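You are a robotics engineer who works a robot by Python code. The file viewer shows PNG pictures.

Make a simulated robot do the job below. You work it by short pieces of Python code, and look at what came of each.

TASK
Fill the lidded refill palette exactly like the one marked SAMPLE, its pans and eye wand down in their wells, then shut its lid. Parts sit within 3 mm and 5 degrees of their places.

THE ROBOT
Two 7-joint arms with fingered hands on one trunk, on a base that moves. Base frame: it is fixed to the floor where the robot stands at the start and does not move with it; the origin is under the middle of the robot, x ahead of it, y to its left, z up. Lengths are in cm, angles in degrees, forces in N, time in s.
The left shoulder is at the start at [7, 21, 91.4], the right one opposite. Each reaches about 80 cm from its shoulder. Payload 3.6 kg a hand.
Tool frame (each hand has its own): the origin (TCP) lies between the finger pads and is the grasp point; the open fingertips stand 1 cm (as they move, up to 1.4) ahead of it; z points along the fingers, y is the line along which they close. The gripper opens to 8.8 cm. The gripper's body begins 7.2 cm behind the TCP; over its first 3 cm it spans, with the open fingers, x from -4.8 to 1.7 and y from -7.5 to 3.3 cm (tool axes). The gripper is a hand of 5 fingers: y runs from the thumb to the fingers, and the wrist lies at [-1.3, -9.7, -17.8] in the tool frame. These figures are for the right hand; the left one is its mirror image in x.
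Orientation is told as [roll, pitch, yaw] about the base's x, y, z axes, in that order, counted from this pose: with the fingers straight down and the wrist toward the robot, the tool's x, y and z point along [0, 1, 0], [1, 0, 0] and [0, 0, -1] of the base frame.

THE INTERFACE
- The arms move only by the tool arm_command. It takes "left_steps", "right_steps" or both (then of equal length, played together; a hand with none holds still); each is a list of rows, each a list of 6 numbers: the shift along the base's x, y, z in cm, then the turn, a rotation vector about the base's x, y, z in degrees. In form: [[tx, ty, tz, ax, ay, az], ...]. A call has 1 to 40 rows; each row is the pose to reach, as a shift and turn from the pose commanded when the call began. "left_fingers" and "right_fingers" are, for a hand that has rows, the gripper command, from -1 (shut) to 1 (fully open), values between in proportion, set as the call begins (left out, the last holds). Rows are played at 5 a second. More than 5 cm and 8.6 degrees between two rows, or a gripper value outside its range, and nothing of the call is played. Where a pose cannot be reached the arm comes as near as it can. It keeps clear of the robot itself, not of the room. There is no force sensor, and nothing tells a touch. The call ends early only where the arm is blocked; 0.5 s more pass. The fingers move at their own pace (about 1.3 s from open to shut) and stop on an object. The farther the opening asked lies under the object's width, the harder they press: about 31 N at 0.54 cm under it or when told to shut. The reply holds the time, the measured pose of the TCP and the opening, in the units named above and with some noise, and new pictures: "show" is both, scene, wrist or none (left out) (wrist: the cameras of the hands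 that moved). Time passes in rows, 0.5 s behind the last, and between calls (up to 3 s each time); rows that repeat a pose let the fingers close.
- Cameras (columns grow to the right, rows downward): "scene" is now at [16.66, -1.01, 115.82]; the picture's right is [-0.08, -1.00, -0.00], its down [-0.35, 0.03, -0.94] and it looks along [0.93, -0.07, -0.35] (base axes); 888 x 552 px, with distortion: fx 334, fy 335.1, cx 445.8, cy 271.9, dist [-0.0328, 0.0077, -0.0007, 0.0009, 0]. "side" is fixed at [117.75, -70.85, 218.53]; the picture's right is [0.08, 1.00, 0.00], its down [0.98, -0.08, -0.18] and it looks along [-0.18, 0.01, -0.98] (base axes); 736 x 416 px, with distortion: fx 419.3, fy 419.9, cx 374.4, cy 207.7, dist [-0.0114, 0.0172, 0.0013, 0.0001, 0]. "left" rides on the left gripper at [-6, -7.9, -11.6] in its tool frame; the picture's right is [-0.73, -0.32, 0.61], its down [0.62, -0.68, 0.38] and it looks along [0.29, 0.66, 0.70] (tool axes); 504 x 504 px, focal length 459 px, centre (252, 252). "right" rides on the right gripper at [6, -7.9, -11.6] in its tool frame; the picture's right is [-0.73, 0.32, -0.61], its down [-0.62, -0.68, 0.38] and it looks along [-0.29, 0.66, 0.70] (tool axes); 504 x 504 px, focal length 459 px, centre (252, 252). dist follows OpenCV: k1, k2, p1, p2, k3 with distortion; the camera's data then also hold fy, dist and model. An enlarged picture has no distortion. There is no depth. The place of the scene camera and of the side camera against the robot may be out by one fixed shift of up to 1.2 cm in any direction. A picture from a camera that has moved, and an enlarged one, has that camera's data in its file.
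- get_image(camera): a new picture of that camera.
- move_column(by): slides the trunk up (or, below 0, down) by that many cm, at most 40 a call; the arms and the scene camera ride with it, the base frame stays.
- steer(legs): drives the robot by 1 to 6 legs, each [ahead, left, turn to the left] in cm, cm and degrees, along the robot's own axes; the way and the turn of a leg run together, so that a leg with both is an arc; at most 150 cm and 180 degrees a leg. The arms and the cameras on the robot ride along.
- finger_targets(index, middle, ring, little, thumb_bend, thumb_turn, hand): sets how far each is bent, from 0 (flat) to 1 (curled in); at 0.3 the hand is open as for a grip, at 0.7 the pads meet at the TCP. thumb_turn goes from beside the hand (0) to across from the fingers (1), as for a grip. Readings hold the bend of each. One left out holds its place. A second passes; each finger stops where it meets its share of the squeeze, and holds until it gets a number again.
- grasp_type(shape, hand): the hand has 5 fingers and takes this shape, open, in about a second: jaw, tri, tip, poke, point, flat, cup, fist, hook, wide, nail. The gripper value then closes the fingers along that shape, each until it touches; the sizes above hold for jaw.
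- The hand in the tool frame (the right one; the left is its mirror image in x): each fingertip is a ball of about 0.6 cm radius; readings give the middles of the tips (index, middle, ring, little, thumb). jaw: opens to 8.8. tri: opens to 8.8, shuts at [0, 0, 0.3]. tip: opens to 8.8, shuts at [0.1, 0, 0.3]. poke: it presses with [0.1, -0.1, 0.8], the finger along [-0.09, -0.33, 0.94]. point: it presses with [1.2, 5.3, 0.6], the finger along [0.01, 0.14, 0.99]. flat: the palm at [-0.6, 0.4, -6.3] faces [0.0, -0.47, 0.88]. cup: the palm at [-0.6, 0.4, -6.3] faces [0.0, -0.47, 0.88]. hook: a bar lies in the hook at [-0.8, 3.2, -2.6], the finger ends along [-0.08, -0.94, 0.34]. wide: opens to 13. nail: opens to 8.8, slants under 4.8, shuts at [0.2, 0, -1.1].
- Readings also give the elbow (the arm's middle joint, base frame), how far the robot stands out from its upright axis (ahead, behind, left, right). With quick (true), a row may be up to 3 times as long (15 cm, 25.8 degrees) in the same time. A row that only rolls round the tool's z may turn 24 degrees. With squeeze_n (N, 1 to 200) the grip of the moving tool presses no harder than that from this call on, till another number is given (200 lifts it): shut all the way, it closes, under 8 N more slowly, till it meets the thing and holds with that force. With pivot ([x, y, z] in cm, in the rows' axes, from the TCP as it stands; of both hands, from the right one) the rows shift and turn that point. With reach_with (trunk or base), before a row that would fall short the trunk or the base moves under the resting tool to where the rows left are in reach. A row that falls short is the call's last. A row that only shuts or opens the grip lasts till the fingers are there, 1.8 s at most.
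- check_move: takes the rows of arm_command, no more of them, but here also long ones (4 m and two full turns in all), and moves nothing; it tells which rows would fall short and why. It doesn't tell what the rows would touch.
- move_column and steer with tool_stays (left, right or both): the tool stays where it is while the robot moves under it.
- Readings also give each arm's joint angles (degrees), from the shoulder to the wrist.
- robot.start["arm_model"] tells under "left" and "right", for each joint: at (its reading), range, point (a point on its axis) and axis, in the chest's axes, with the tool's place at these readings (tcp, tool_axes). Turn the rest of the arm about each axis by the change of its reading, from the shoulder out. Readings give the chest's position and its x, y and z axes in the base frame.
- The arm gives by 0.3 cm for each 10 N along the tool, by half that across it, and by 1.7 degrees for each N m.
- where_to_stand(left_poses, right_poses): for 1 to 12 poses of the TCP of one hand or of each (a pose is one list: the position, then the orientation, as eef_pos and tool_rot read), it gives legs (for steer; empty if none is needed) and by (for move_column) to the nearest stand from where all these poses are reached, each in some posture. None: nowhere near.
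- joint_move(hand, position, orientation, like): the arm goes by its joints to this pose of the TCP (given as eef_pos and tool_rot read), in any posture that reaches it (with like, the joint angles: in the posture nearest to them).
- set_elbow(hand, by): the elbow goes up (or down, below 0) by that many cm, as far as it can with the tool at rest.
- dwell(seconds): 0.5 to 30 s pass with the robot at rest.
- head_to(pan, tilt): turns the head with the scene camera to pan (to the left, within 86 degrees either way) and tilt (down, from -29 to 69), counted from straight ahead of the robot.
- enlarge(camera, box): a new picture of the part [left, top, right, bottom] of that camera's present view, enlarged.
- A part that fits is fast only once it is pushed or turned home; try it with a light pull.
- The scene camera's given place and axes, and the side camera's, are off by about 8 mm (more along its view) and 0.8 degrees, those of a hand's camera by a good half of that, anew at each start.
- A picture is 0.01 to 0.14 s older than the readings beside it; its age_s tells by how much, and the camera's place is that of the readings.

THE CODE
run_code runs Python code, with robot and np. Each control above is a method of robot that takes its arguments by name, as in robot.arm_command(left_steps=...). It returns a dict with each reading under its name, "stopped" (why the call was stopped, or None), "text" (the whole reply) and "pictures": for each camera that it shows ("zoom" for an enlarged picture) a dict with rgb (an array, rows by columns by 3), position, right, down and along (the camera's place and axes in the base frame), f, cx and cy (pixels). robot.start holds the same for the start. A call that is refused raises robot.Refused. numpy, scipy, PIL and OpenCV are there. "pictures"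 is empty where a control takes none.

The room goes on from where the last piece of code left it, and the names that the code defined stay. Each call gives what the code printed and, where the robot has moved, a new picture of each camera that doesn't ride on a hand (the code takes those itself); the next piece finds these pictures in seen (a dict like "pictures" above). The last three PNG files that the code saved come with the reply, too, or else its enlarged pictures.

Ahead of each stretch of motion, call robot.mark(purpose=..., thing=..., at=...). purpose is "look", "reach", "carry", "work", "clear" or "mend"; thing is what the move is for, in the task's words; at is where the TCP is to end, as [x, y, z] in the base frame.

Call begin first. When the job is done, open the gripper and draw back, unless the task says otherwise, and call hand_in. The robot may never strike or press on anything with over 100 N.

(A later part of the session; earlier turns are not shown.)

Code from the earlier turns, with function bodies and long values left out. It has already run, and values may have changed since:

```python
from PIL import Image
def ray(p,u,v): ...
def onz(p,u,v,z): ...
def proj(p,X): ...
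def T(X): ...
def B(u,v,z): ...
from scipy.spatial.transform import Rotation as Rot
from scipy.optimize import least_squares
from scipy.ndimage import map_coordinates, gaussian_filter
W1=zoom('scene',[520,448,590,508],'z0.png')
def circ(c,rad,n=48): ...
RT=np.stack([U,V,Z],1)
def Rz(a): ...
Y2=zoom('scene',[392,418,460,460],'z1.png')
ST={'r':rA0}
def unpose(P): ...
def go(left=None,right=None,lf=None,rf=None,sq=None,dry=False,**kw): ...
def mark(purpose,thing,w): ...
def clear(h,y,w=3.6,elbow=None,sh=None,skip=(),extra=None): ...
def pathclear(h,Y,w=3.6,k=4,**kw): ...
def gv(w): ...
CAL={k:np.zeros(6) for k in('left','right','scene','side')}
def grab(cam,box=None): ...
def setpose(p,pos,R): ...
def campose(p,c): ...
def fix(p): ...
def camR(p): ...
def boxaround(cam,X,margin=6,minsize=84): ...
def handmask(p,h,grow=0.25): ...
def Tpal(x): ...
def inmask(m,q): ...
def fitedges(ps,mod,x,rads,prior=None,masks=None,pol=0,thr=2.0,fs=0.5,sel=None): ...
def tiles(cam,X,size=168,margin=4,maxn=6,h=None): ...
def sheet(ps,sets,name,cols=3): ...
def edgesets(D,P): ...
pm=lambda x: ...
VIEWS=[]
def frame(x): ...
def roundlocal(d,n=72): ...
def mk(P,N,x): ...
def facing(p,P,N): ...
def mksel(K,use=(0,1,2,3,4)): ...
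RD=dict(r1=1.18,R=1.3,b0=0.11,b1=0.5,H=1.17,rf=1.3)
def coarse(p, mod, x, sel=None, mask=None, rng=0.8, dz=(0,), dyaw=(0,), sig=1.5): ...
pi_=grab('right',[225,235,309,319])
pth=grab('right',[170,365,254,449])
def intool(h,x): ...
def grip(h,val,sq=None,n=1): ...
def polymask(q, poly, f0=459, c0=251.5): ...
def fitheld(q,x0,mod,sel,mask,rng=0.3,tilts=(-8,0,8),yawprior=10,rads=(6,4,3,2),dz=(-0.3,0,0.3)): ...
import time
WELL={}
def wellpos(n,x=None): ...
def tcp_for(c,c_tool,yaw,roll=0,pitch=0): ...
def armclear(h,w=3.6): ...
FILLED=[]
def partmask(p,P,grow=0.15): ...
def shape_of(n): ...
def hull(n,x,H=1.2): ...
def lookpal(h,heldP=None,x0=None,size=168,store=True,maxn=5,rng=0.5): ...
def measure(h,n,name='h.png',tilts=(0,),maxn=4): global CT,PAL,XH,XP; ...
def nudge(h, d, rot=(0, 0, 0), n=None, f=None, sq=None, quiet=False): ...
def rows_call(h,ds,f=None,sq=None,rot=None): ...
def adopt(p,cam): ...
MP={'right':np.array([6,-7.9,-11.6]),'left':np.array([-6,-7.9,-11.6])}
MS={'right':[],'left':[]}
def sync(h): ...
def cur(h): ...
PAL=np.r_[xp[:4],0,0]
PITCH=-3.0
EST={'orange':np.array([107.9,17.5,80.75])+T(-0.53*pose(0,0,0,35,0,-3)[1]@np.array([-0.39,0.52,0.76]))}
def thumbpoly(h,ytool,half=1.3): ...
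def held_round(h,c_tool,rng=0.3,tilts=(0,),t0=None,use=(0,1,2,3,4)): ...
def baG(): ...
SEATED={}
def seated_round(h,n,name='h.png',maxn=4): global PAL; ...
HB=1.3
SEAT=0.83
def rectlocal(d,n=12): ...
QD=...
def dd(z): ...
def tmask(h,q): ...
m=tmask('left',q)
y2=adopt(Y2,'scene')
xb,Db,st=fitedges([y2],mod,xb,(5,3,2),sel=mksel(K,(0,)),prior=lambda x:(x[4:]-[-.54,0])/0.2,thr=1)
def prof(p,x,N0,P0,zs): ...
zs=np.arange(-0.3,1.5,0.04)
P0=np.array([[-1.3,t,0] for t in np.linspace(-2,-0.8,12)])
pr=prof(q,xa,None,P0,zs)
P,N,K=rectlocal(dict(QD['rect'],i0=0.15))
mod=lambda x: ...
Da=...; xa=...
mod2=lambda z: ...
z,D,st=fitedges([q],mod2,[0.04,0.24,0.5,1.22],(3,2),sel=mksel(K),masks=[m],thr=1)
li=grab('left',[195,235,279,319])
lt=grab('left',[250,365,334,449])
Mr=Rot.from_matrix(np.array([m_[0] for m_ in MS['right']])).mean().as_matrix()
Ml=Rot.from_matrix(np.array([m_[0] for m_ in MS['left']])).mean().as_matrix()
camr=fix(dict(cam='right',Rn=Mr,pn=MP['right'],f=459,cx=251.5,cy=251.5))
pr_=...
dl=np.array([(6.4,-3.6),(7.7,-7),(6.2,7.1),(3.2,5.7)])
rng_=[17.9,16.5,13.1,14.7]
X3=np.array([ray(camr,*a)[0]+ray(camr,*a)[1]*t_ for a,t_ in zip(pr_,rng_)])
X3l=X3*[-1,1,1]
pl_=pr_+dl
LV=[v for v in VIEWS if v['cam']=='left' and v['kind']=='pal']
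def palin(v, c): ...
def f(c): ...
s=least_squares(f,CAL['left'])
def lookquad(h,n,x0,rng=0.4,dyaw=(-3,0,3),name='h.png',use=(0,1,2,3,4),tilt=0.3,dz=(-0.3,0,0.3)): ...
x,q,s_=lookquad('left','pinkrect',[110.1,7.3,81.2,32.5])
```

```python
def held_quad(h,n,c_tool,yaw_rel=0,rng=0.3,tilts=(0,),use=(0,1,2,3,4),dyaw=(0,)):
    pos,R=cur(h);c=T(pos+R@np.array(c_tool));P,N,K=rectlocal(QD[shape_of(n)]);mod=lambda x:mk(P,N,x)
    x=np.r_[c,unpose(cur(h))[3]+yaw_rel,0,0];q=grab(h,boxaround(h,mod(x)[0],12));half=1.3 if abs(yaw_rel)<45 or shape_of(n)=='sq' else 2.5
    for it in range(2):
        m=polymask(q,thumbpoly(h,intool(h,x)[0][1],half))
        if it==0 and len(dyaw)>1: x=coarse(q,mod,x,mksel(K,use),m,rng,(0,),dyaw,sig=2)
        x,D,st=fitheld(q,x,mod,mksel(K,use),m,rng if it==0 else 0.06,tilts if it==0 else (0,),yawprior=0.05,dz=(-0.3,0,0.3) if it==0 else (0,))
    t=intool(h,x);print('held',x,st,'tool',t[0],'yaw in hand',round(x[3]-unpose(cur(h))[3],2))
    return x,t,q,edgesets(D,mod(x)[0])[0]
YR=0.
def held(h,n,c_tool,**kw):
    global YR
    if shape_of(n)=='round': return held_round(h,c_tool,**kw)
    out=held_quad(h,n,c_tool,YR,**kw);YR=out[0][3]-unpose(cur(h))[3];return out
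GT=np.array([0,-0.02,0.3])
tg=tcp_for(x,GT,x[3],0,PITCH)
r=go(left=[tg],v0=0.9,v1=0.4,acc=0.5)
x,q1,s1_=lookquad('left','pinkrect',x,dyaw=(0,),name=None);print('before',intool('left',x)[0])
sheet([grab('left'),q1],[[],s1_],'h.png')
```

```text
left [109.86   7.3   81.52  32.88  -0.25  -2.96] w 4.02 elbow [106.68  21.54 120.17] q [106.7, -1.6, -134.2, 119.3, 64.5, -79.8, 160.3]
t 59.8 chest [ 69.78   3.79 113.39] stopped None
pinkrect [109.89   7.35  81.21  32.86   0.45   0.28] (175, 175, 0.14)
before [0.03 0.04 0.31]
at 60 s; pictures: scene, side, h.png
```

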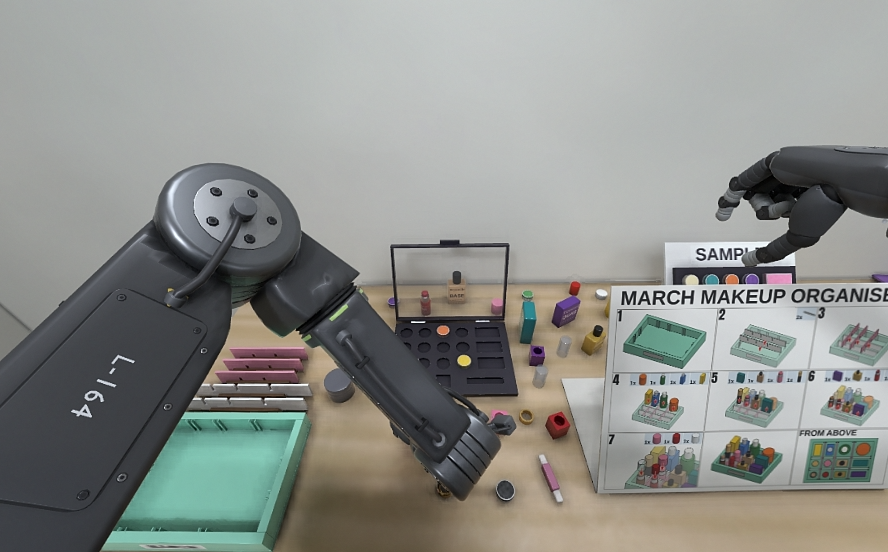

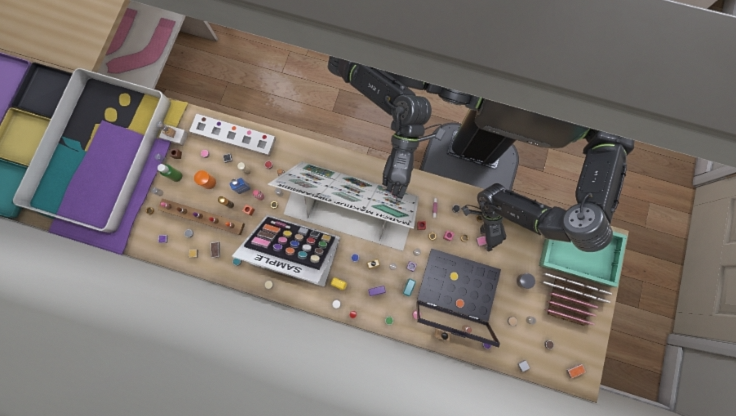

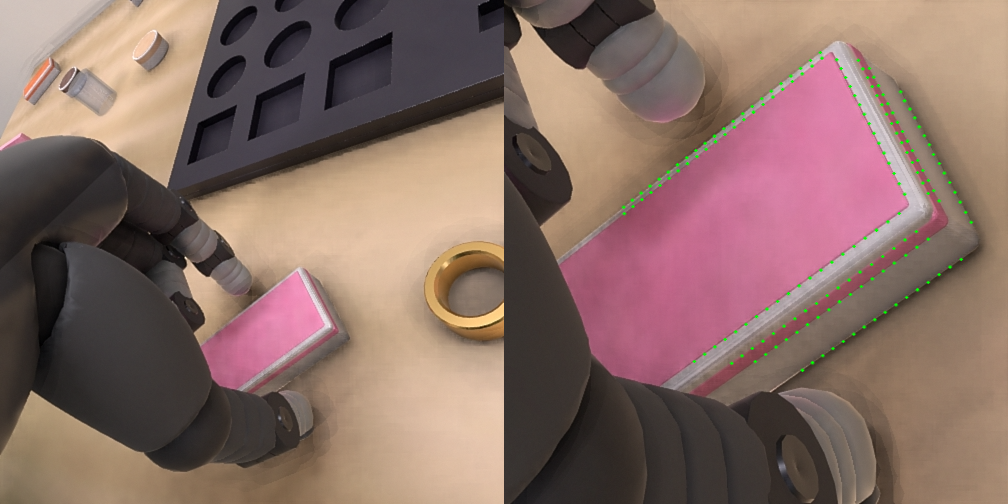

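```python
def thumbpoly(h,ytool,half=1.3):
    dy=ytool-0.07-(half-1.3)
    if h=='right':
        y0=355-31*dy;x0=197+14*dy
        return [(x0-6,y0+24),(x0,y0+2),(230,y0-1),(272,y0-2),(276,335),(298,308),(504,150),(504,504),(x0-6,504)]
    y0=356-33*dy;x0=303-14*dy
    return [(x0+6,y0+24),(x0,y0+2),(270,y0-1),(220,y0-2),(208,338),(190,308),(0,150),(0,504),(x0+6,504)]
r=grip('left',-1,4);YR=0.
XH,t,q2,s2_=held('left','pinkrect',intool('left',x)[0]);CT=t[0].copy()
sheet([grab('left'),q2],[[],s2_],'h.png')
```

```text
t 61.3 w 2.19 tips [0.0, 1.6, 0.31] [0.02, -1.89, 0.25] [109.84   7.3   81.5   32.84  -0.24  -2.92]
held [109.7    7.13  81.45  32.77   1.4    3.51] (134, 122, 0.31) tool [-0.06 -0.21  0.04] yaw in hand -0.08
at 61 s; pictures: scene, side, h.png
```

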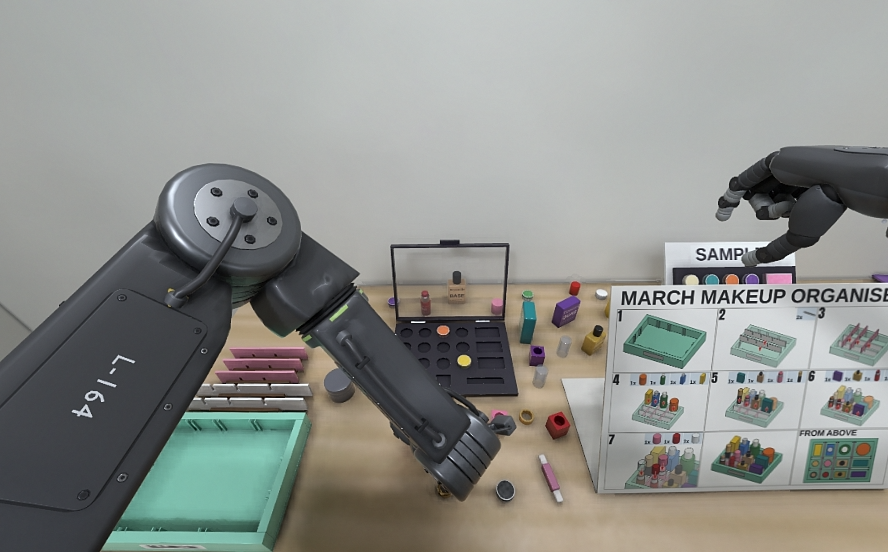

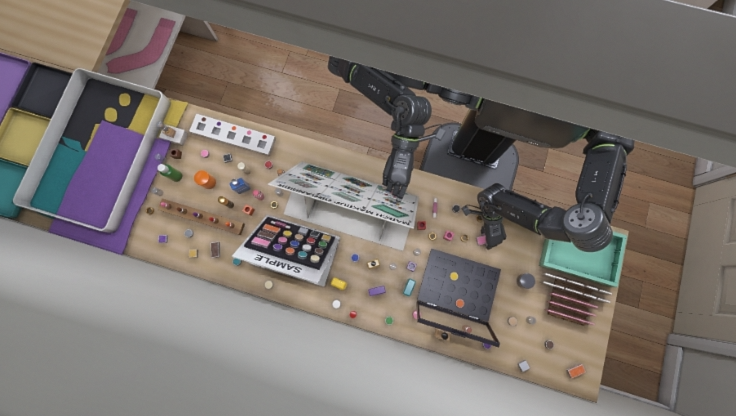

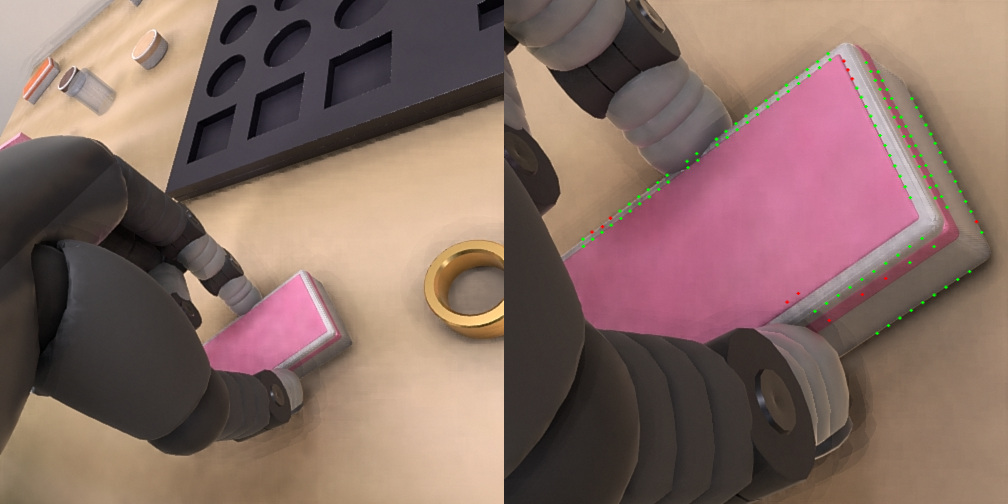

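```python
def robustfit(q,x0,mod,sel,mask,rng=0.3,dz=(-0.4,-0.2,0,0.2,0.4),dyaw=(0,),tilts=((0,0),),prior=None,verbose=False):
    C=[np.array(x0,float)]
    for tl in tilts:
        xs=np.array(x0,float);xs[4:6]+=tl
        for s in dz: C.append(coarse(q,mod,xs,sel,mask,rng,(s,),dyaw,sig=1.6))
    best=None
    for x in C:
        try: x,D,st=fitedges([q],mod,x,(3,2.5,2),sel=sel,thr=1,prior=prior,masks=None if mask is None else [mask])
        except Exception as ex: continue
        p,e,n,ok=D[0];rs=((proj(p,mod(x)[0])-e)*n).sum(1)[ok];sc_=np.exp(-(rs/0.6)**2).sum()
        if verbose: print(x,st,sc_)
        if best is None or sc_>best[0]:best=(sc_,x,D,st)
    return best[1:]
def partmodel(n):
    s=shape_of(n)
    return roundlocal(RD) if s=='round' else wandlocal(WD) if s=='wand' else rectlocal(QD[s])
TILT=np.zeros(2)
def held(h,n,c_tool,rng=0.25,tilts=((0,0),),use=(0,1,2,3,4),verbose=False,dz=(-0.2,0,0.2)):
    global YR,TILT
    pos,R=cur(h);c=T(pos+R@np.array(c_tool));P,N,K=partmodel(n);mod=lambda x:mk(P,N,x);rd=shape_of(n)=='round';yw=unpose(cur(h))[3]
    x0=np.r_[c,yw+(0 if rd else YR),TILT];q=grab(h,boxaround(h,mod(x0)[0],12))
    half=0.6 if n=='wand' else 2.5 if abs(YR)>45 and shape_of(n)=='rect' else 1.3
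    pr=lambda x:np.r_[(x[3]-x0[3])*(10 if rd else 0.05),x[4:]/10]
    m=polymask(q,thumbpoly(h,c_tool[1],half));x,D,st=robustfit(q,x0,mod,mksel(K,use),m,rng,dz,(0,),tilts,pr,verbose)
    m=polymask(q,thumbpoly(h,intool(h,x)[0][1],half));x,D,st=fitedges([q],mod,x,(2,2),sel=mksel(K,use),thr=1,prior=pr,masks=[m])
    t=intool(h,x);TILT=x[4:].copy()
    if not rd: YR=x[3]-yw
    print('held',x,st,'tool',t[0],'yaw in hand',round(YR,2));return x,t,q,edgesets(D,mod(x)[0])[0]
YR=0.;t0=time.time()
XH,t,q2,s2_=held('left','pinkrect',np.array([0.03,-0.08,0.31]),verbose=True);CT=t[0].copy();print(time.time()-t0)
sheet([q2],[s2_],'h.png')
```

```text
[110.     7.56  80.78  31.33  -0.09  -1.6 ] (125, 119, 0.18) 92.34331764064021
[109.74   7.23  81.25  31.66   0.4   -1.08] (145, 142, 0.14) 125.39861168861512
[109.83   7.38  80.98  31.7    0.2   -0.25] (134, 130, 0.19) 103.78296351895375
[109.83   7.31  81.17  32.13   0.75   1.53] (127, 119, 0.31) 84.3260035000584
held [109.74   7.23  81.25  31.66   0.39  -1.1 ] (147, 145, 0.14) tool [-0.   -0.13  0.24] yaw in hand -1.18
1.9141077995300293
at 61 s; pictures: h.png
```

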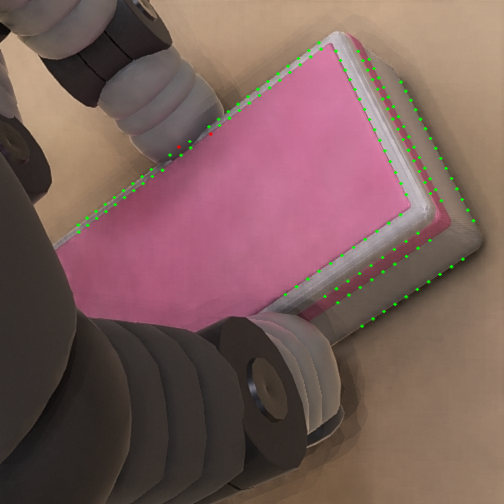

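```python
def goalpose(h,n,up,yaw=None,flip=0):
    # hand pose that holds the part level (and square to its well) with its foot 'up' over the rim
    pos,R=cur(h);oh,Rh=frame(XH);o,Rp=Tpal(PAL);Rrel=R.T@Rh
    if shape_of(n)=='round':
        Rg=RT@Rz(yaw-unpose(cur(h))[3]+XH[3])
    else: Rg=Rp@Rz(flip)
    Rt=Rg@Rrel.T;top=o+Rp@(WELL[n]+[0,0,HBof(n)+up])
    return tuple(unpose((top-Rt@CT,Rt)))
def HBof(n): return HBW if n=='wand' else HB
PAL=np.array([126.27,6.48,80.97,0.22,0,0])
tg=goalpose('left','pinkrect',1.0);print(np.array(tg));print(clear('left',goalpose('left','pinkrect',-0.3),3.7)[:5])
y=unpose(cur('left'))
W=[(y[0],y[1],y[2]+2,*y[3:]),(116,4,87.5,22,0,-2.5),(128,-3.6,86.5,5,0,-2),tg]
Y=go(left=W,dry=True);pathclear('left',Y['left'],2.4)
mark('carry','pink oblong pan',wellpos('pinkrect'))
r=go(left=W,v0=0.7);armclear('left',2.4)
def rel(n,xh,xp):
    o,R=Tpal(xp);oh,Rh=frame(xh);b=oh-Rh[:,2]*HBof(n)
    return R.T@(b-o)-WELL[n]
def relrot(xh,xp,n):
    o,R=Tpal(xp);oh,Rh=frame(xh);A=R.T@Rh;z=A[:,2];yw=np.degrees(np.arctan2(A[1,0],A[0,0]));per=90 if shape_of(n)=='sq' else 180
    return np.array([np.degrees(-z[1]),np.degrees(z[0]),0 if shape_of(n)=='round' else (yw+per/2)%per-per/2])
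def measure(h,n,name='h.png',maxn=4,**kw):
    global CT,PAL,XH,XP,ER
    XH,t,q1,s1_=held(h,n,CT,**kw);CT=t[0].copy()
    XP,ps,sets=lookpal(h,hull(n,XH),maxn=maxn);PAL=np.r_[XP[:4],0,0]
    e=rel(n,XH,XP);ER=relrot(XH,XP,n);print('foot minus well',np.round(e,3).tolist(),'turn',ER)
    p=grab(h);sheet([p,q1]+ps,[[],s1_]+sets,name);return e
TILT=np.zeros(2)
e=measure('left','pinkrect',dz=(-0.2,-0.1,0,0.1,0.2))
```

```text
[132.29  -4.64  83.52   1.41  -0.61  -1.82]
[(0.87, 'palette', 'index'), (0.95, 'lidwin', 'index'), (2.66, 'table', 'index'), (3.22, 'lidR', 'index'), (3.22, 'pinkcyl', 'index')]
12 rows; every row is in reach
left clearance [(1.61, 'lidwin', 'curled', 11), (2.14, 'palette', 'index', 11), (2.86, 'table', 'index', 0), (3.42, 'lidR', 'index', 11)]
left [132.33  -4.6   83.52   1.34  -0.03  -1.67] w 2.07 elbow [106.94  20.26 109.37] q [84.1, -2.6, -106.5, 60.2, 52.6, -61.4, 81.7]
t 64.4 chest [ 69.84   3.78 113.4 ] stopped None
left arm [(11.9, 'card', 'fore'), (12.6, 'tealbox', 'fore')] hand [(1.57, 'lidwin', 'curled'), (2.13, 'palette', 'index'), (3.4, 'lidR', 'index')]
held [132.22  -4.6   83.25   1.19   0.43   0.93] (148, 145, 0.16) tool [ 0.01 -0.11  0.27] yaw in hand -0.15
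palette [126.23   6.48  81.15   0.39   0.82   0.69] (61, 59, 0.26)
foot minus well [0.032, 0.056, 1.028] turn [-0.4   0.25  0.79]
at 64 s; pictures: scene, side, h.png
```

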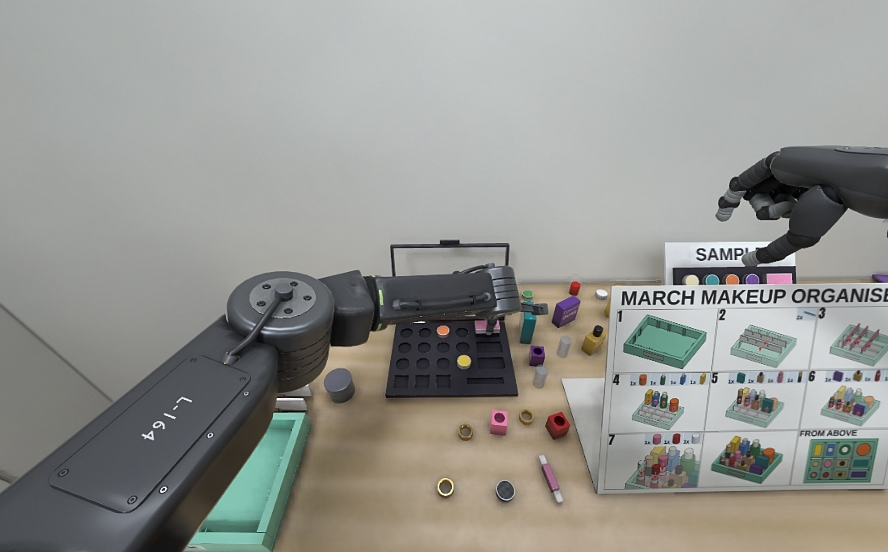

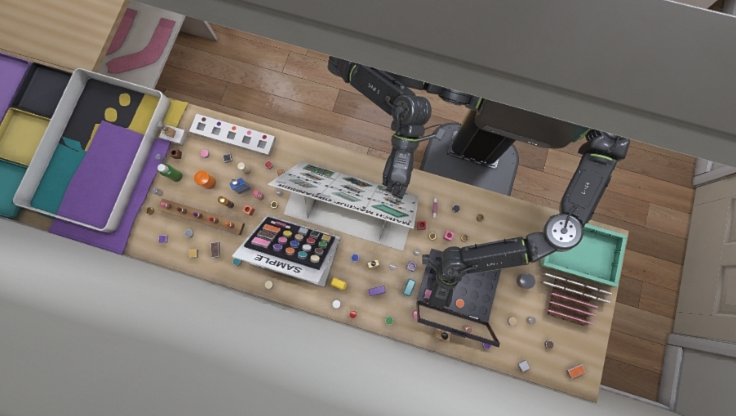

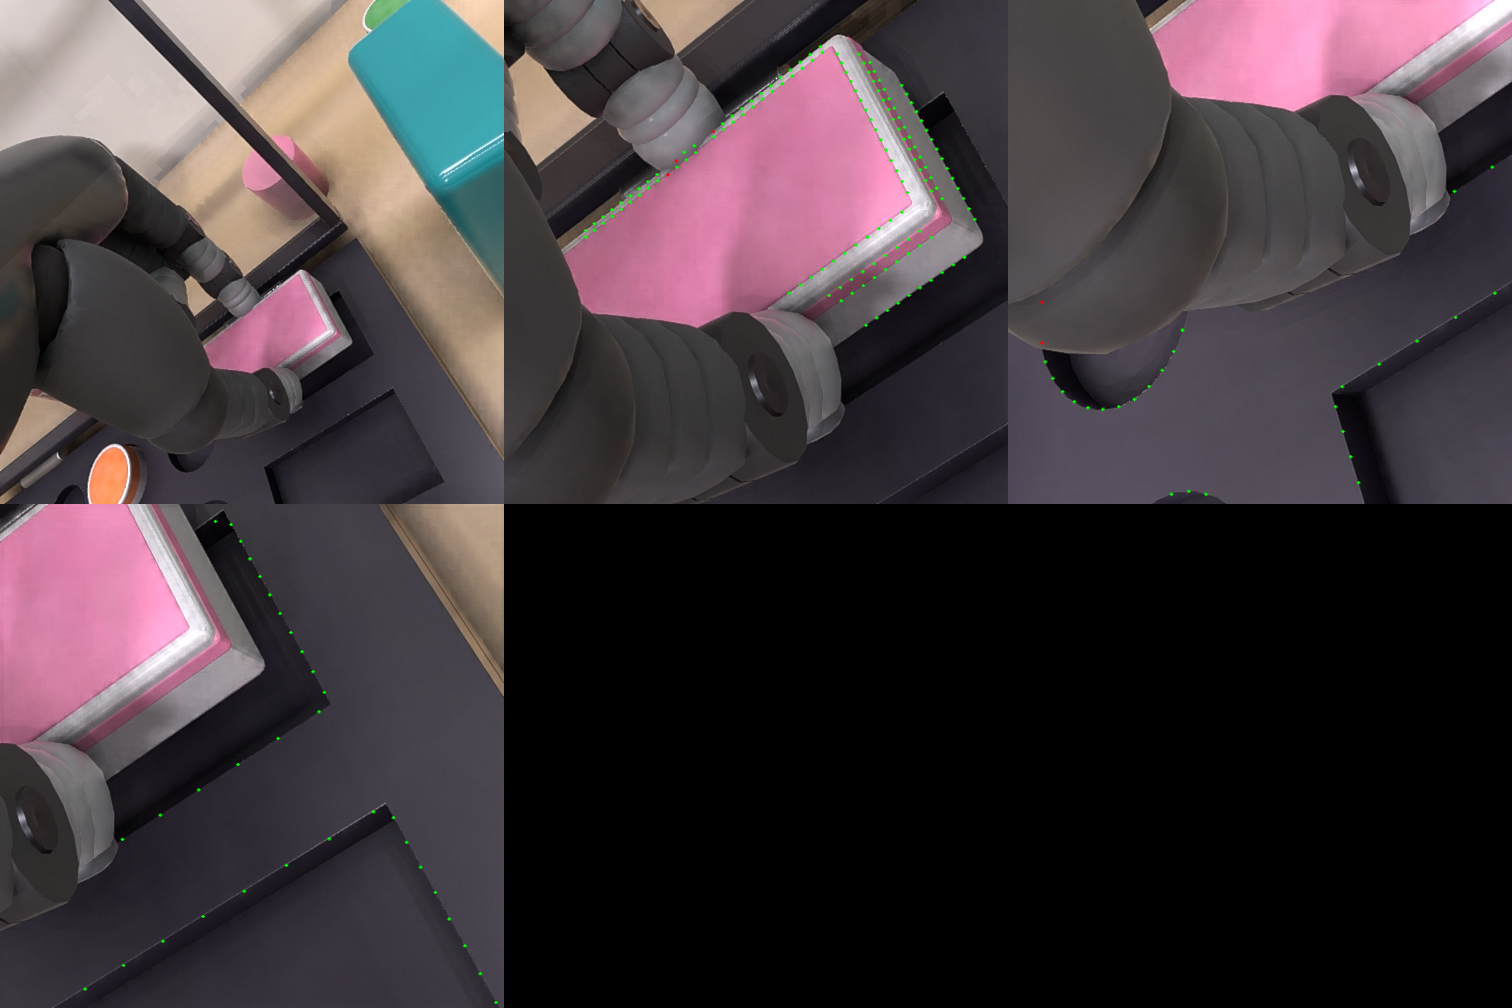

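```python
def rect2(c,a,b,m,step=0.14):
    P=[];N=[]
    for s in(-1,1):
        for t in np.linspace(-1,1,max(3,int((b-2*m)/step))): P.append([c[0]+s*a/2,c[1]+t*(b/2-m),c[2]]);N.append([s,0,0])
        for t in np.linspace(-1,1,max(3,int((a-2*m)/step))): P.append([c[0]+t*(a/2-m),c[1]+s*b/2,c[2]]);N.append([0,s,0])
    return np.array(P,float),np.array(N,float)
WDIM={'sq':(2.705,2.705),'rect':(2.703,5.105),'wand':(1.305,6.8)}
def palfull():
    S=[]
    for n,c in WELL.items():
        s=shape_of(n)
        for k,dz_ in((0,0),(1,0.481)):
            if k==1 and (n in FILLED or s=='wand'): continue
            cc=c-[0,0,dz_];P,N=circ(cc,1.35,56) if s=='round' else rect2(cc,*WDIM[s],0.12 if k==0 else 0.5)
            if n in FILLED: continue
            S.append((P,N,np.full(len(P),k)))
    P,N=rect2([0.005,-3.45,0],17.21,23.59,0.3,0.25);S.append((P,N,np.full(len(P),2)))
    return [np.concatenate([s[i] for s in S]) for i in range(3)]
TILT0={'right':np.array([0.1,-0.04]),'left':np.array([0.15,-0.08])}
def lookpal(h,heldP=None,x0=None,size=168,maxn=5,rng=0.4,dyaw=(0,),store=False):
    x0=np.r_[(PAL if x0 is None else x0)[:4],TILT0[h]]
    Pf,Nf,Kf=palfull();p=grab(h);o,R=Tpal(x0);Pw=Pf@R.T+o;q=proj(p,Pw);fc=facing(p,Pw,Nf@R.T)
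    k=(q.min(1)>-30)&(q.max(1)<534)&((Pw-p['position'])@p['along']>3)&((Kf!=1)|(fc<-0.3))&((Kf!=2)|(fc<-0.08)|(fc>0.25))
    Pf,Nf=Pf[k],Nf[k];mod=lambda x:mk(Pf,Nf,x)
    def masks(q,x):
        m=handmask(q,h,0.22)
        if heldP is not None: m|=partmask(q,heldP,0.1)
        for n in FILLED: m|=partmask(q,hull(n,np.r_[wellpos(n,x)+[0,0,0.85],x[3:]],0.9),0.1)
        return m
    pr=lambda x:(x[4:]-TILT0[h])/0.04
    best=None
    for xs in (x0,coarse(p,mod,x0,None,masks(p,x0),rng,(-0.2,0,0.2),dyaw,sig=1.2)):
        x,D,st=fitedges([p],mod,xs,(3,2,1.5),masks=[masks(p,xs)],prior=pr,thr=1.5,fs=0.3)
        _,e,n_,ok=D[0];sc_=np.exp(-(((proj(p,mod(x)[0])-e)*n_).sum(1)[ok]/0.4)**2).sum()
        if best is None or sc_>best[0]:best=(sc_,x)
    x=best[1];P=mod(x)[0];P=P[~inmask(masks(p,x),proj(p,P))]
    ps=tiles(h,P,size,maxn=maxn)
    x,D,st=fitedges(ps,mod,x,(3,2),masks=[masks(q,x) for q in ps],prior=pr,thr=1.5)
    print('palette',x,st)
    return x,ps,edgesets(D,mod(x)[0])
PAL=np.array([126.27,6.48,80.97,0.22,0,0])
e=measure('left','pinkrect')
```

```text
held [132.22  -4.6   83.25   1.17   0.44   0.91] (147, 147, 0.14) tool [ 0.01 -0.11  0.27] yaw in hand -0.17
palette [126.24   6.46  81.07   0.2    0.2   -0.02] (242, 214, 0.22)
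foot minus well [0.078, 0.083, 0.916] turn [0.22 0.94 0.97]
at 64 s; pictures: h.png
```

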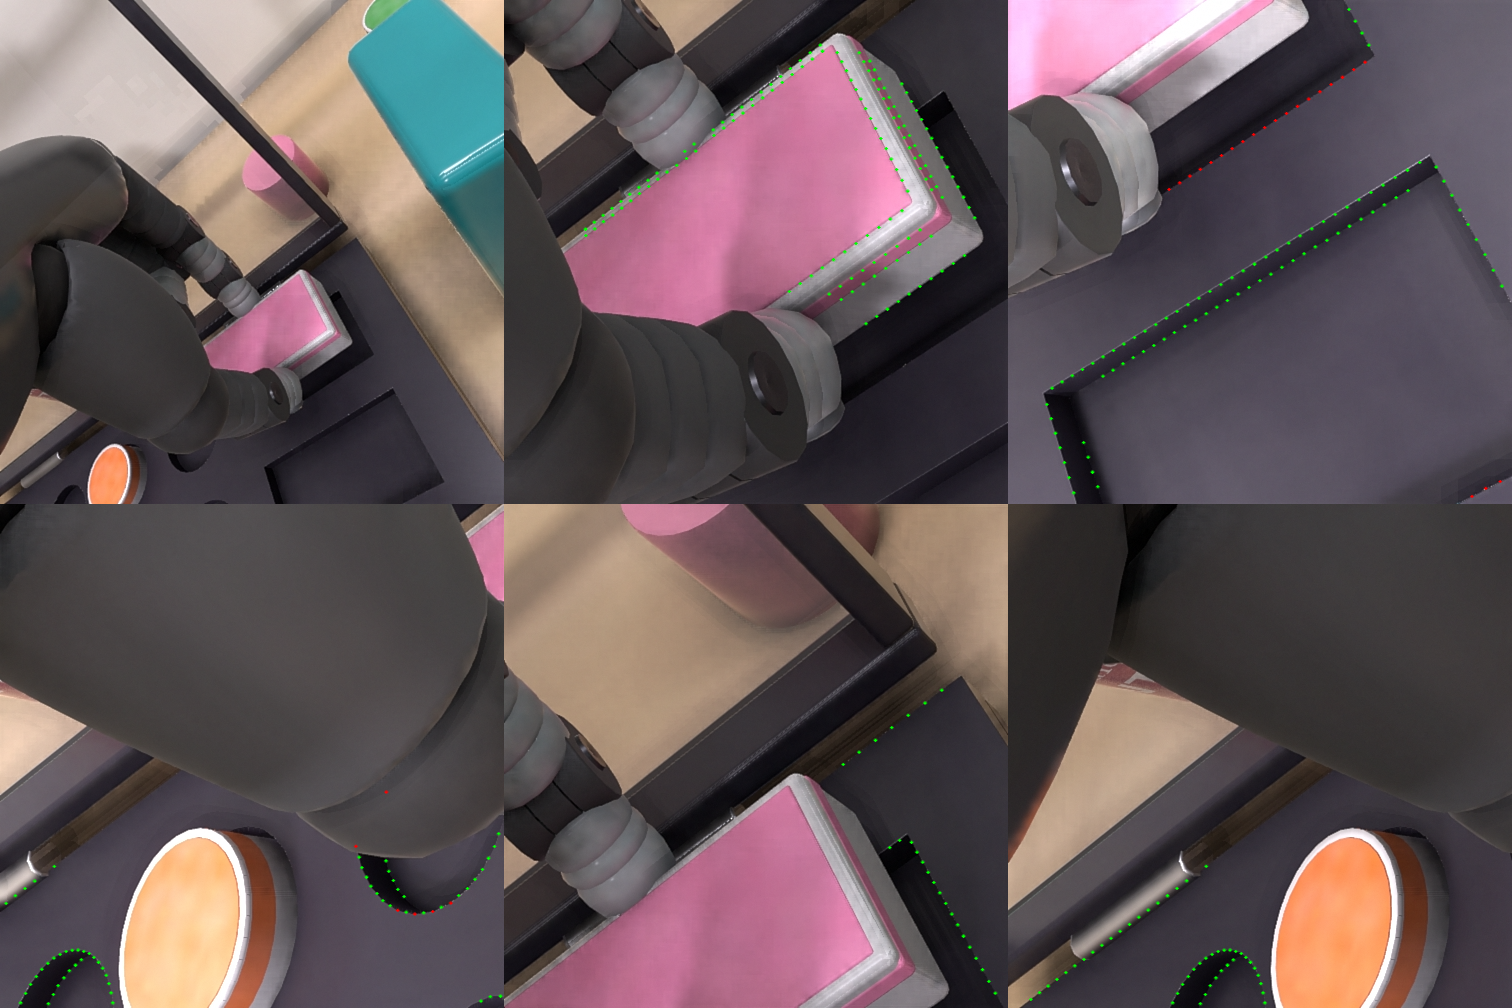

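```python
def corr(h,n,e,up,rotgain=1.0,xy=(0,0)):
    # shift and turn (table axes) that bring the foot to 'up' over the well's middle, level and square
    rot=-np.array(ER)*rotgain;pos,R=cur(h);oh,Rh=frame(XH);foot=oh-Rh[:,2]*HBof(n);o,Rp=Tpal(XP)
    dR=Rot.from_rotvec(np.radians(Rp@rot)).as_matrix();goal=foot+Rp@(np.array([xy[0],xy[1],up])-e)
    return RT.T@(goal+dR@(pos-foot)-pos),RT.T@Rp@rot
d,rot=corr('left','pinkrect',e,0.15);r=nudge('left',d,rot,n=2)
e=measure('left','pinkrect')
```

```text
t 65.3 left [132.14  -4.75  82.83   0.56  -0.47  -2.38] moved [-0.19 -0.15 -0.69] asked [-0.1  -0.08 -0.76] w 2.07
held [132.03  -4.75  82.56   0.37  -0.03   0.18] (148, 146, 0.14) tool [ 0.01 -0.12  0.27] yaw in hand -0.19
palette [126.14   6.38  80.97   0.37   0.14  -0.04] (274, 255, 0.22)
foot minus well [-0.031, -0.017, 0.31] turn [-0.17  0.22  0.  ]
at 65 s; pictures: scene, side, h.png
```

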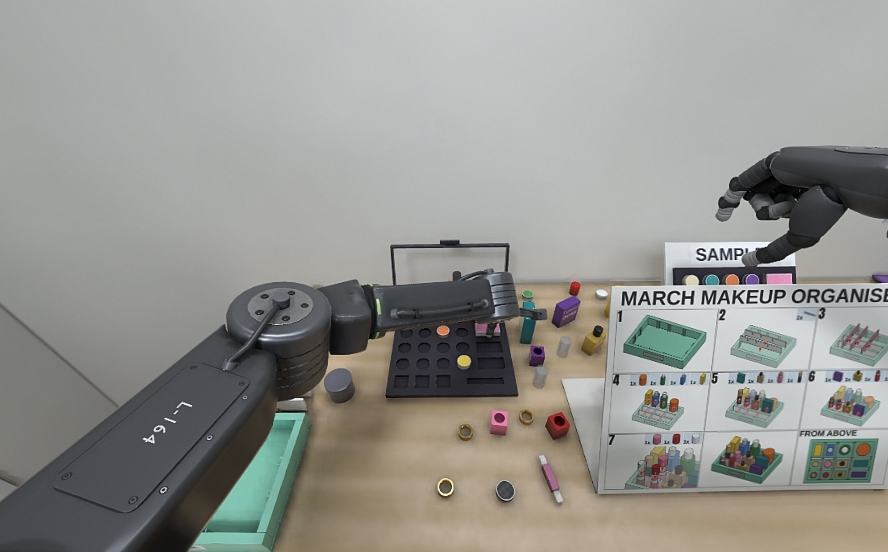

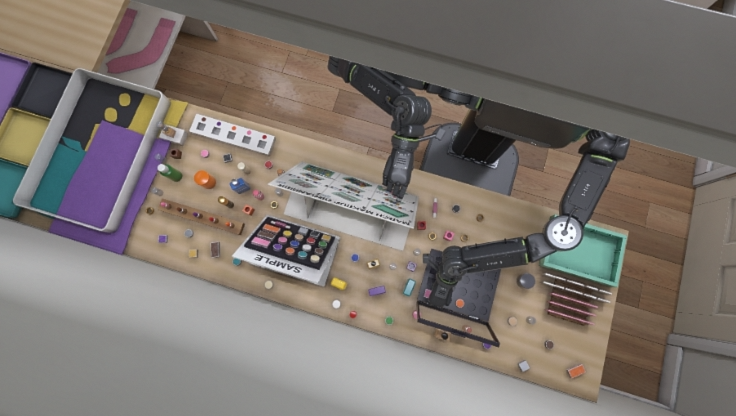

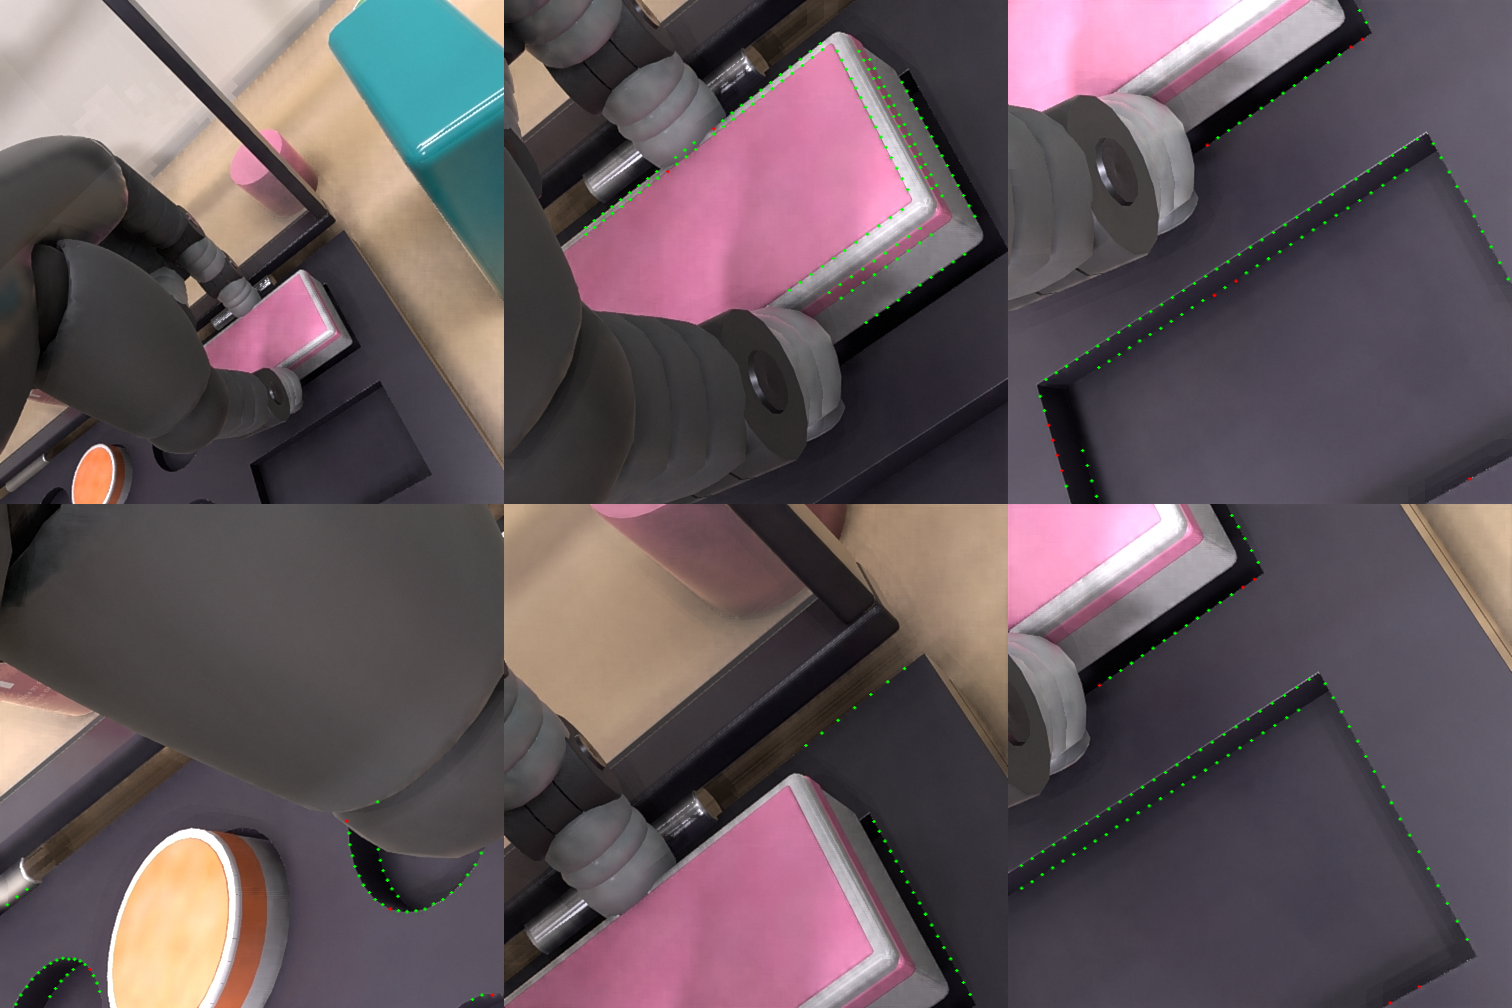

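```python
r=rows_call('left',[(0.025,0.015,-0.2),(0.025,0.015,-0.4),(0.025,0.015,-0.6)])
e=measure('left','pinkrect',use=(0,1,2,3))
```

```text
t 66.3 left [132.18  -4.78  82.23   0.56  -0.38  -2.39] moved [ 0.04 -0.03 -0.6 ] asked [ 0.03  0.01 -0.6 ] w 2.05
held [132.05  -4.78  81.97   0.4    0.05   0.16] (122, 120, 0.14) tool [ 0.   -0.14  0.26] yaw in hand -0.16
palette [126.12   6.32  81.02   0.31   0.07  -0.  ] (203, 179, 0.25)
foot minus well [0.016, 0.025, -0.341] turn [-0.02  0.16  0.09]
at 66 s; pictures: scene, side, h.png
```

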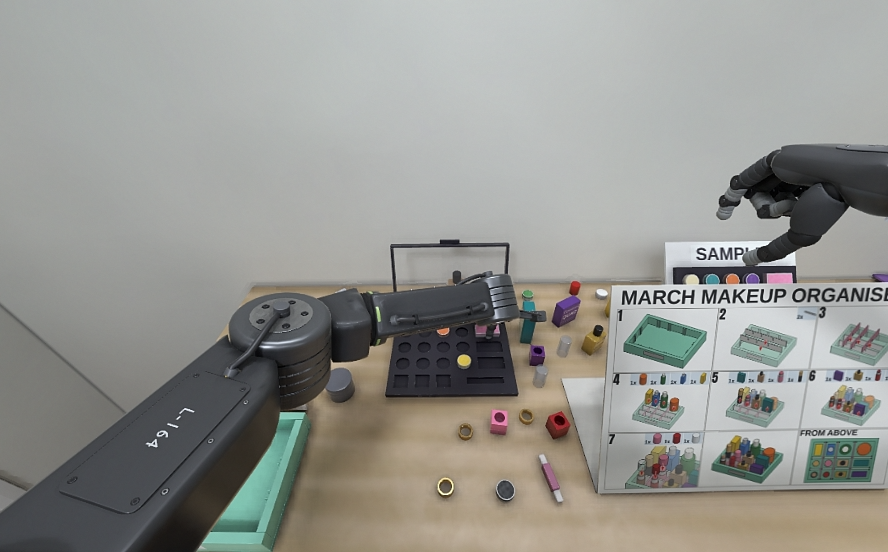

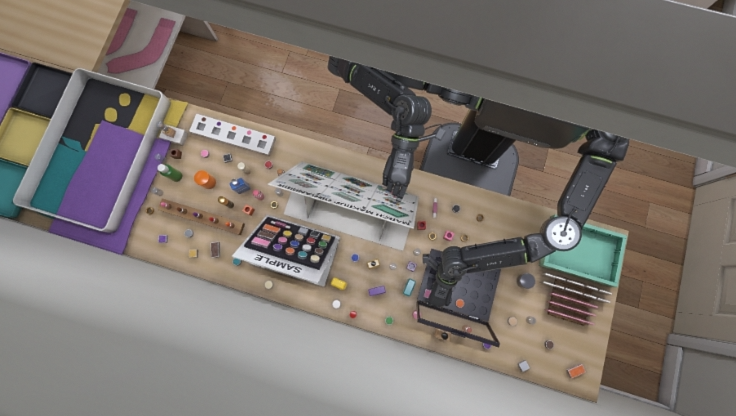

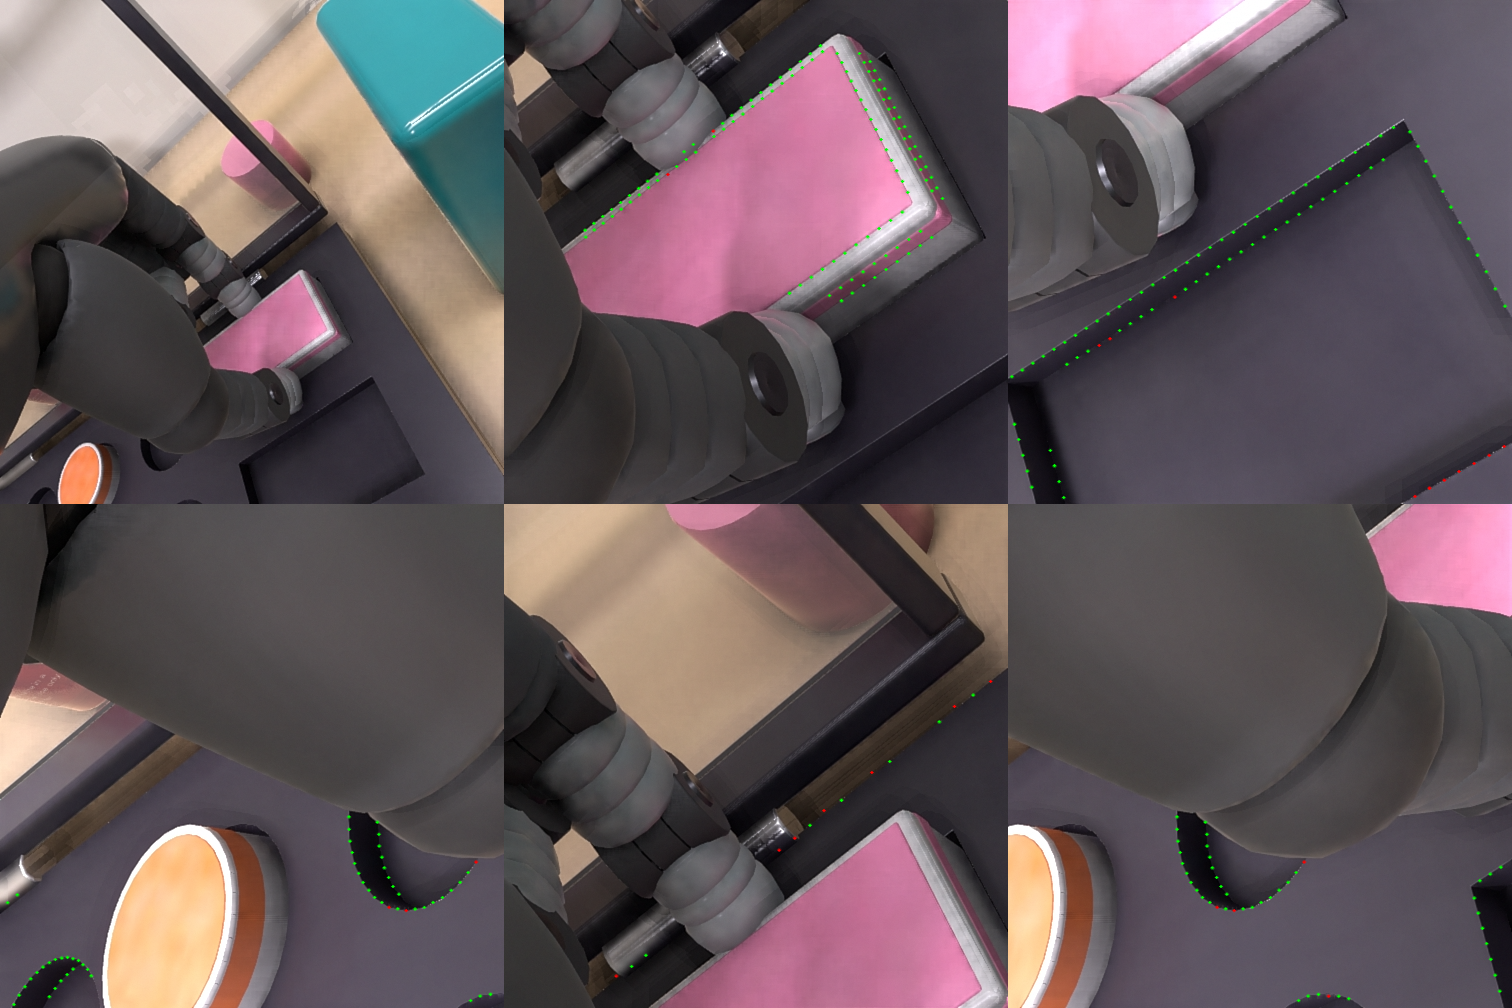

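```python
def seated(h,n,name='h.png',maxn=4):
    global PAL
    P,N,K=partmodel(n);mod=lambda x:mk(P,N,x);x0=np.r_[wellpos(n)+[0,0,SEAT],PAL[3],0,0];rd=shape_of(n)=='round'
    q=grab(h,boxaround(h,mod(x0)[0],12))
    m=tmask(h,q) if np.linalg.norm(cur(h)[0]-B(*x0[:3]))<1.5 else handmask(q,h,0.1)
    xh,D,st=robustfit(q,x0,mod,mksel(K,(0,2,3) if rd else (0,1,2,3)),m,0.25,(-0.2,0,0.2),prior=lambda x:np.r_[(x[3]-x0[3])*(10 if rd else 0.1),x[4:]/10])
    xp,ps,sets=lookpal(h,hull(n,xh),maxn=maxn);PAL=np.r_[xp[:4],0,0]
    o,R=Tpal(xp);L=R.T@(frame(xh)[0]-o)-WELL[n];print(n,'top minus well',np.round(L,3).tolist(),'turn',relrot(xh,xp,n),st);SEATED[n]=(h,L,unpose(cur(h))[3])
    sheet([grab(h),q],[[]]+edgesets(D,mod(xh)[0]),name)
mark('clear','pink oblong pan',wellpos('pinkrect')+[0,0,1.3])
r=grip('left',gv(3.4));seated('left','pinkrect')
for a,b in [((322,58),'far tip'),((495,497),'near tip')]: print(T(onz(W1,*a,80.9)))
EST['wand']=np.array([104.4-0.35,-11.96+0.9+0.3,81.1,9.6+0.8])
print(clear('left',(EST['wand'][0],EST['wand'][1],81.4,-79.6,0,-3),2.6)[:5])
```

```text
t 67.9 w 3.55 tips [-0.03, 2.21, 0.34] [-0.03, -2.66, 0.31] [132.26  -4.86  82.11   0.43  -0.41  -2.36]
palette [126.26   6.26  80.97   0.16  -0.02  -0.08] (165, 146, 0.31)
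pinkrect top minus well [0.041, -0.146, 0.803] turn [0.61 0.14 0.44] (153, 145, 0.14)
[107.69 -11.43  80.9 ]
[101.13 -12.55  80.9 ]
[(1.87, 'table', 'index'), (2.55, 'redcube', 'curled'), (3.56, 'card', 'index'), (5.33, 'pinkcube', 'curled'), (5.92, 'ring3', 'curled')]
at 68 s; pictures: scene, side, h.png
```

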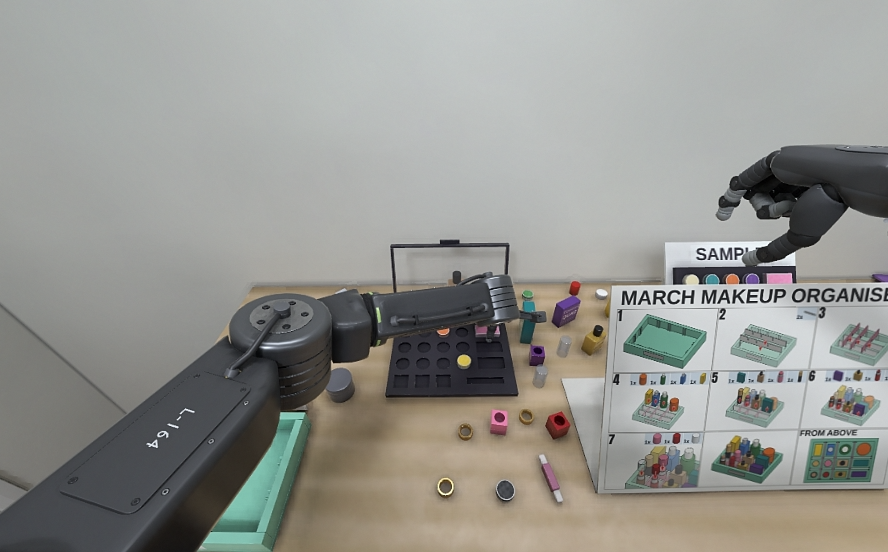

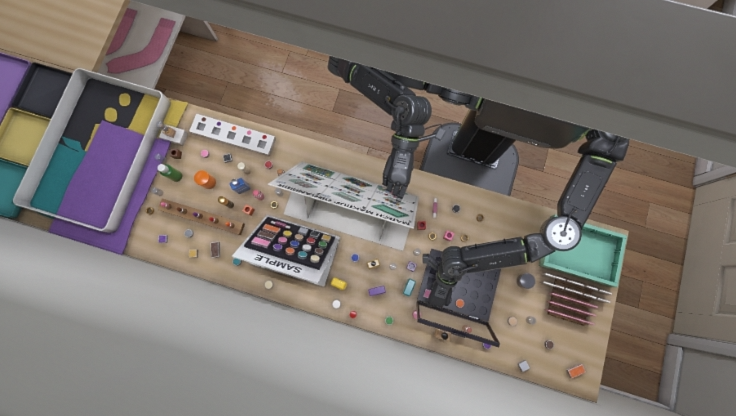

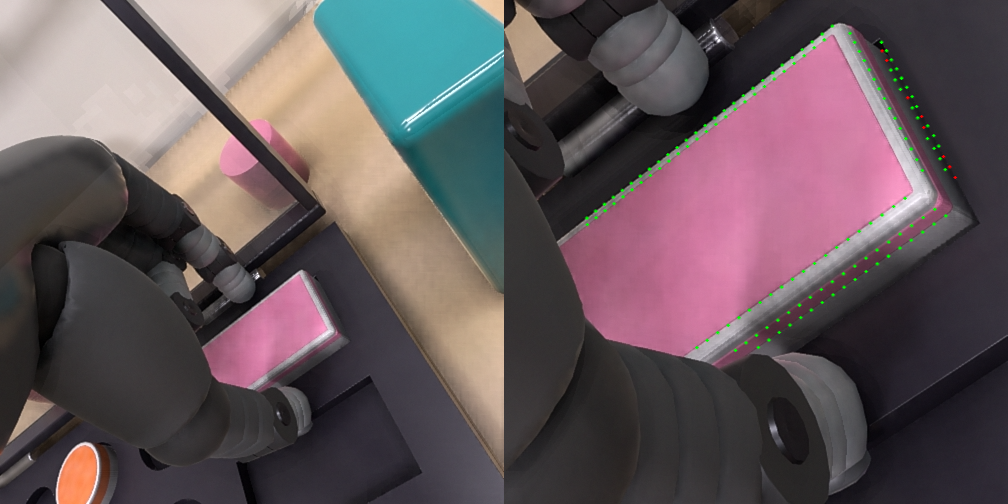

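```python
FILLED.append('pinkrect')
EST['wand']=np.array([104.1,-11.3,81.1,-79.5])
y=unpose(cur('left'));tg=tcp_for(EST['wand'][:3]+[0,0,2.8],GT,-79.5,0,PITCH)
W=[(y[0]-0.1,y[1],y[2]+2.2,*y[3:]),(125,-4.5,89,-15,0,-3),(110,-8,89.5,-62,0,-3),(104.4,-11,86.5,-78,0,-3),tg]
Y=go(left=W,dry=True);pathclear('left',Y['left'],3.4)
mark('reach','eye wand',EST['wand'])
r=go(left=W,lf=None,v0=0.7);armclear('left')
p=grab('left');q=grab('left',boxaround('left',hull('wand',np.r_[EST['wand'],0,0]),12));sheet([p,q],[[],[]],'h.png')
```

```text
17 rows; every row is in reach
left clearance [(1.37, 'lidwin', 'tips', 0), (1.71, 'palette', 'index', 0), (3.07, 'card', 'index', 16), (3.07, 'lidR', 'index', 0)]
left [104.04 -11.2   84.44 -79.47  -0.29  -2.88] w 3.41 elbow [107.12  27.53 109.62] q [84.3, 10.8, -106.9, 111.5, 53.9, -40.7, 37.9]
t 71.9 chest [ 69.79   3.8  113.41] stopped None
left arm [(15.9, 'card', 'fore'), (16.5, 'pinkcube', 'fore')] hand [(3.13, 'card', 'index'), (4.45, 'redcube', 'curled'), (4.93, 'table', 'index')]
at 72 s; pictures: scene, side, h.png
```

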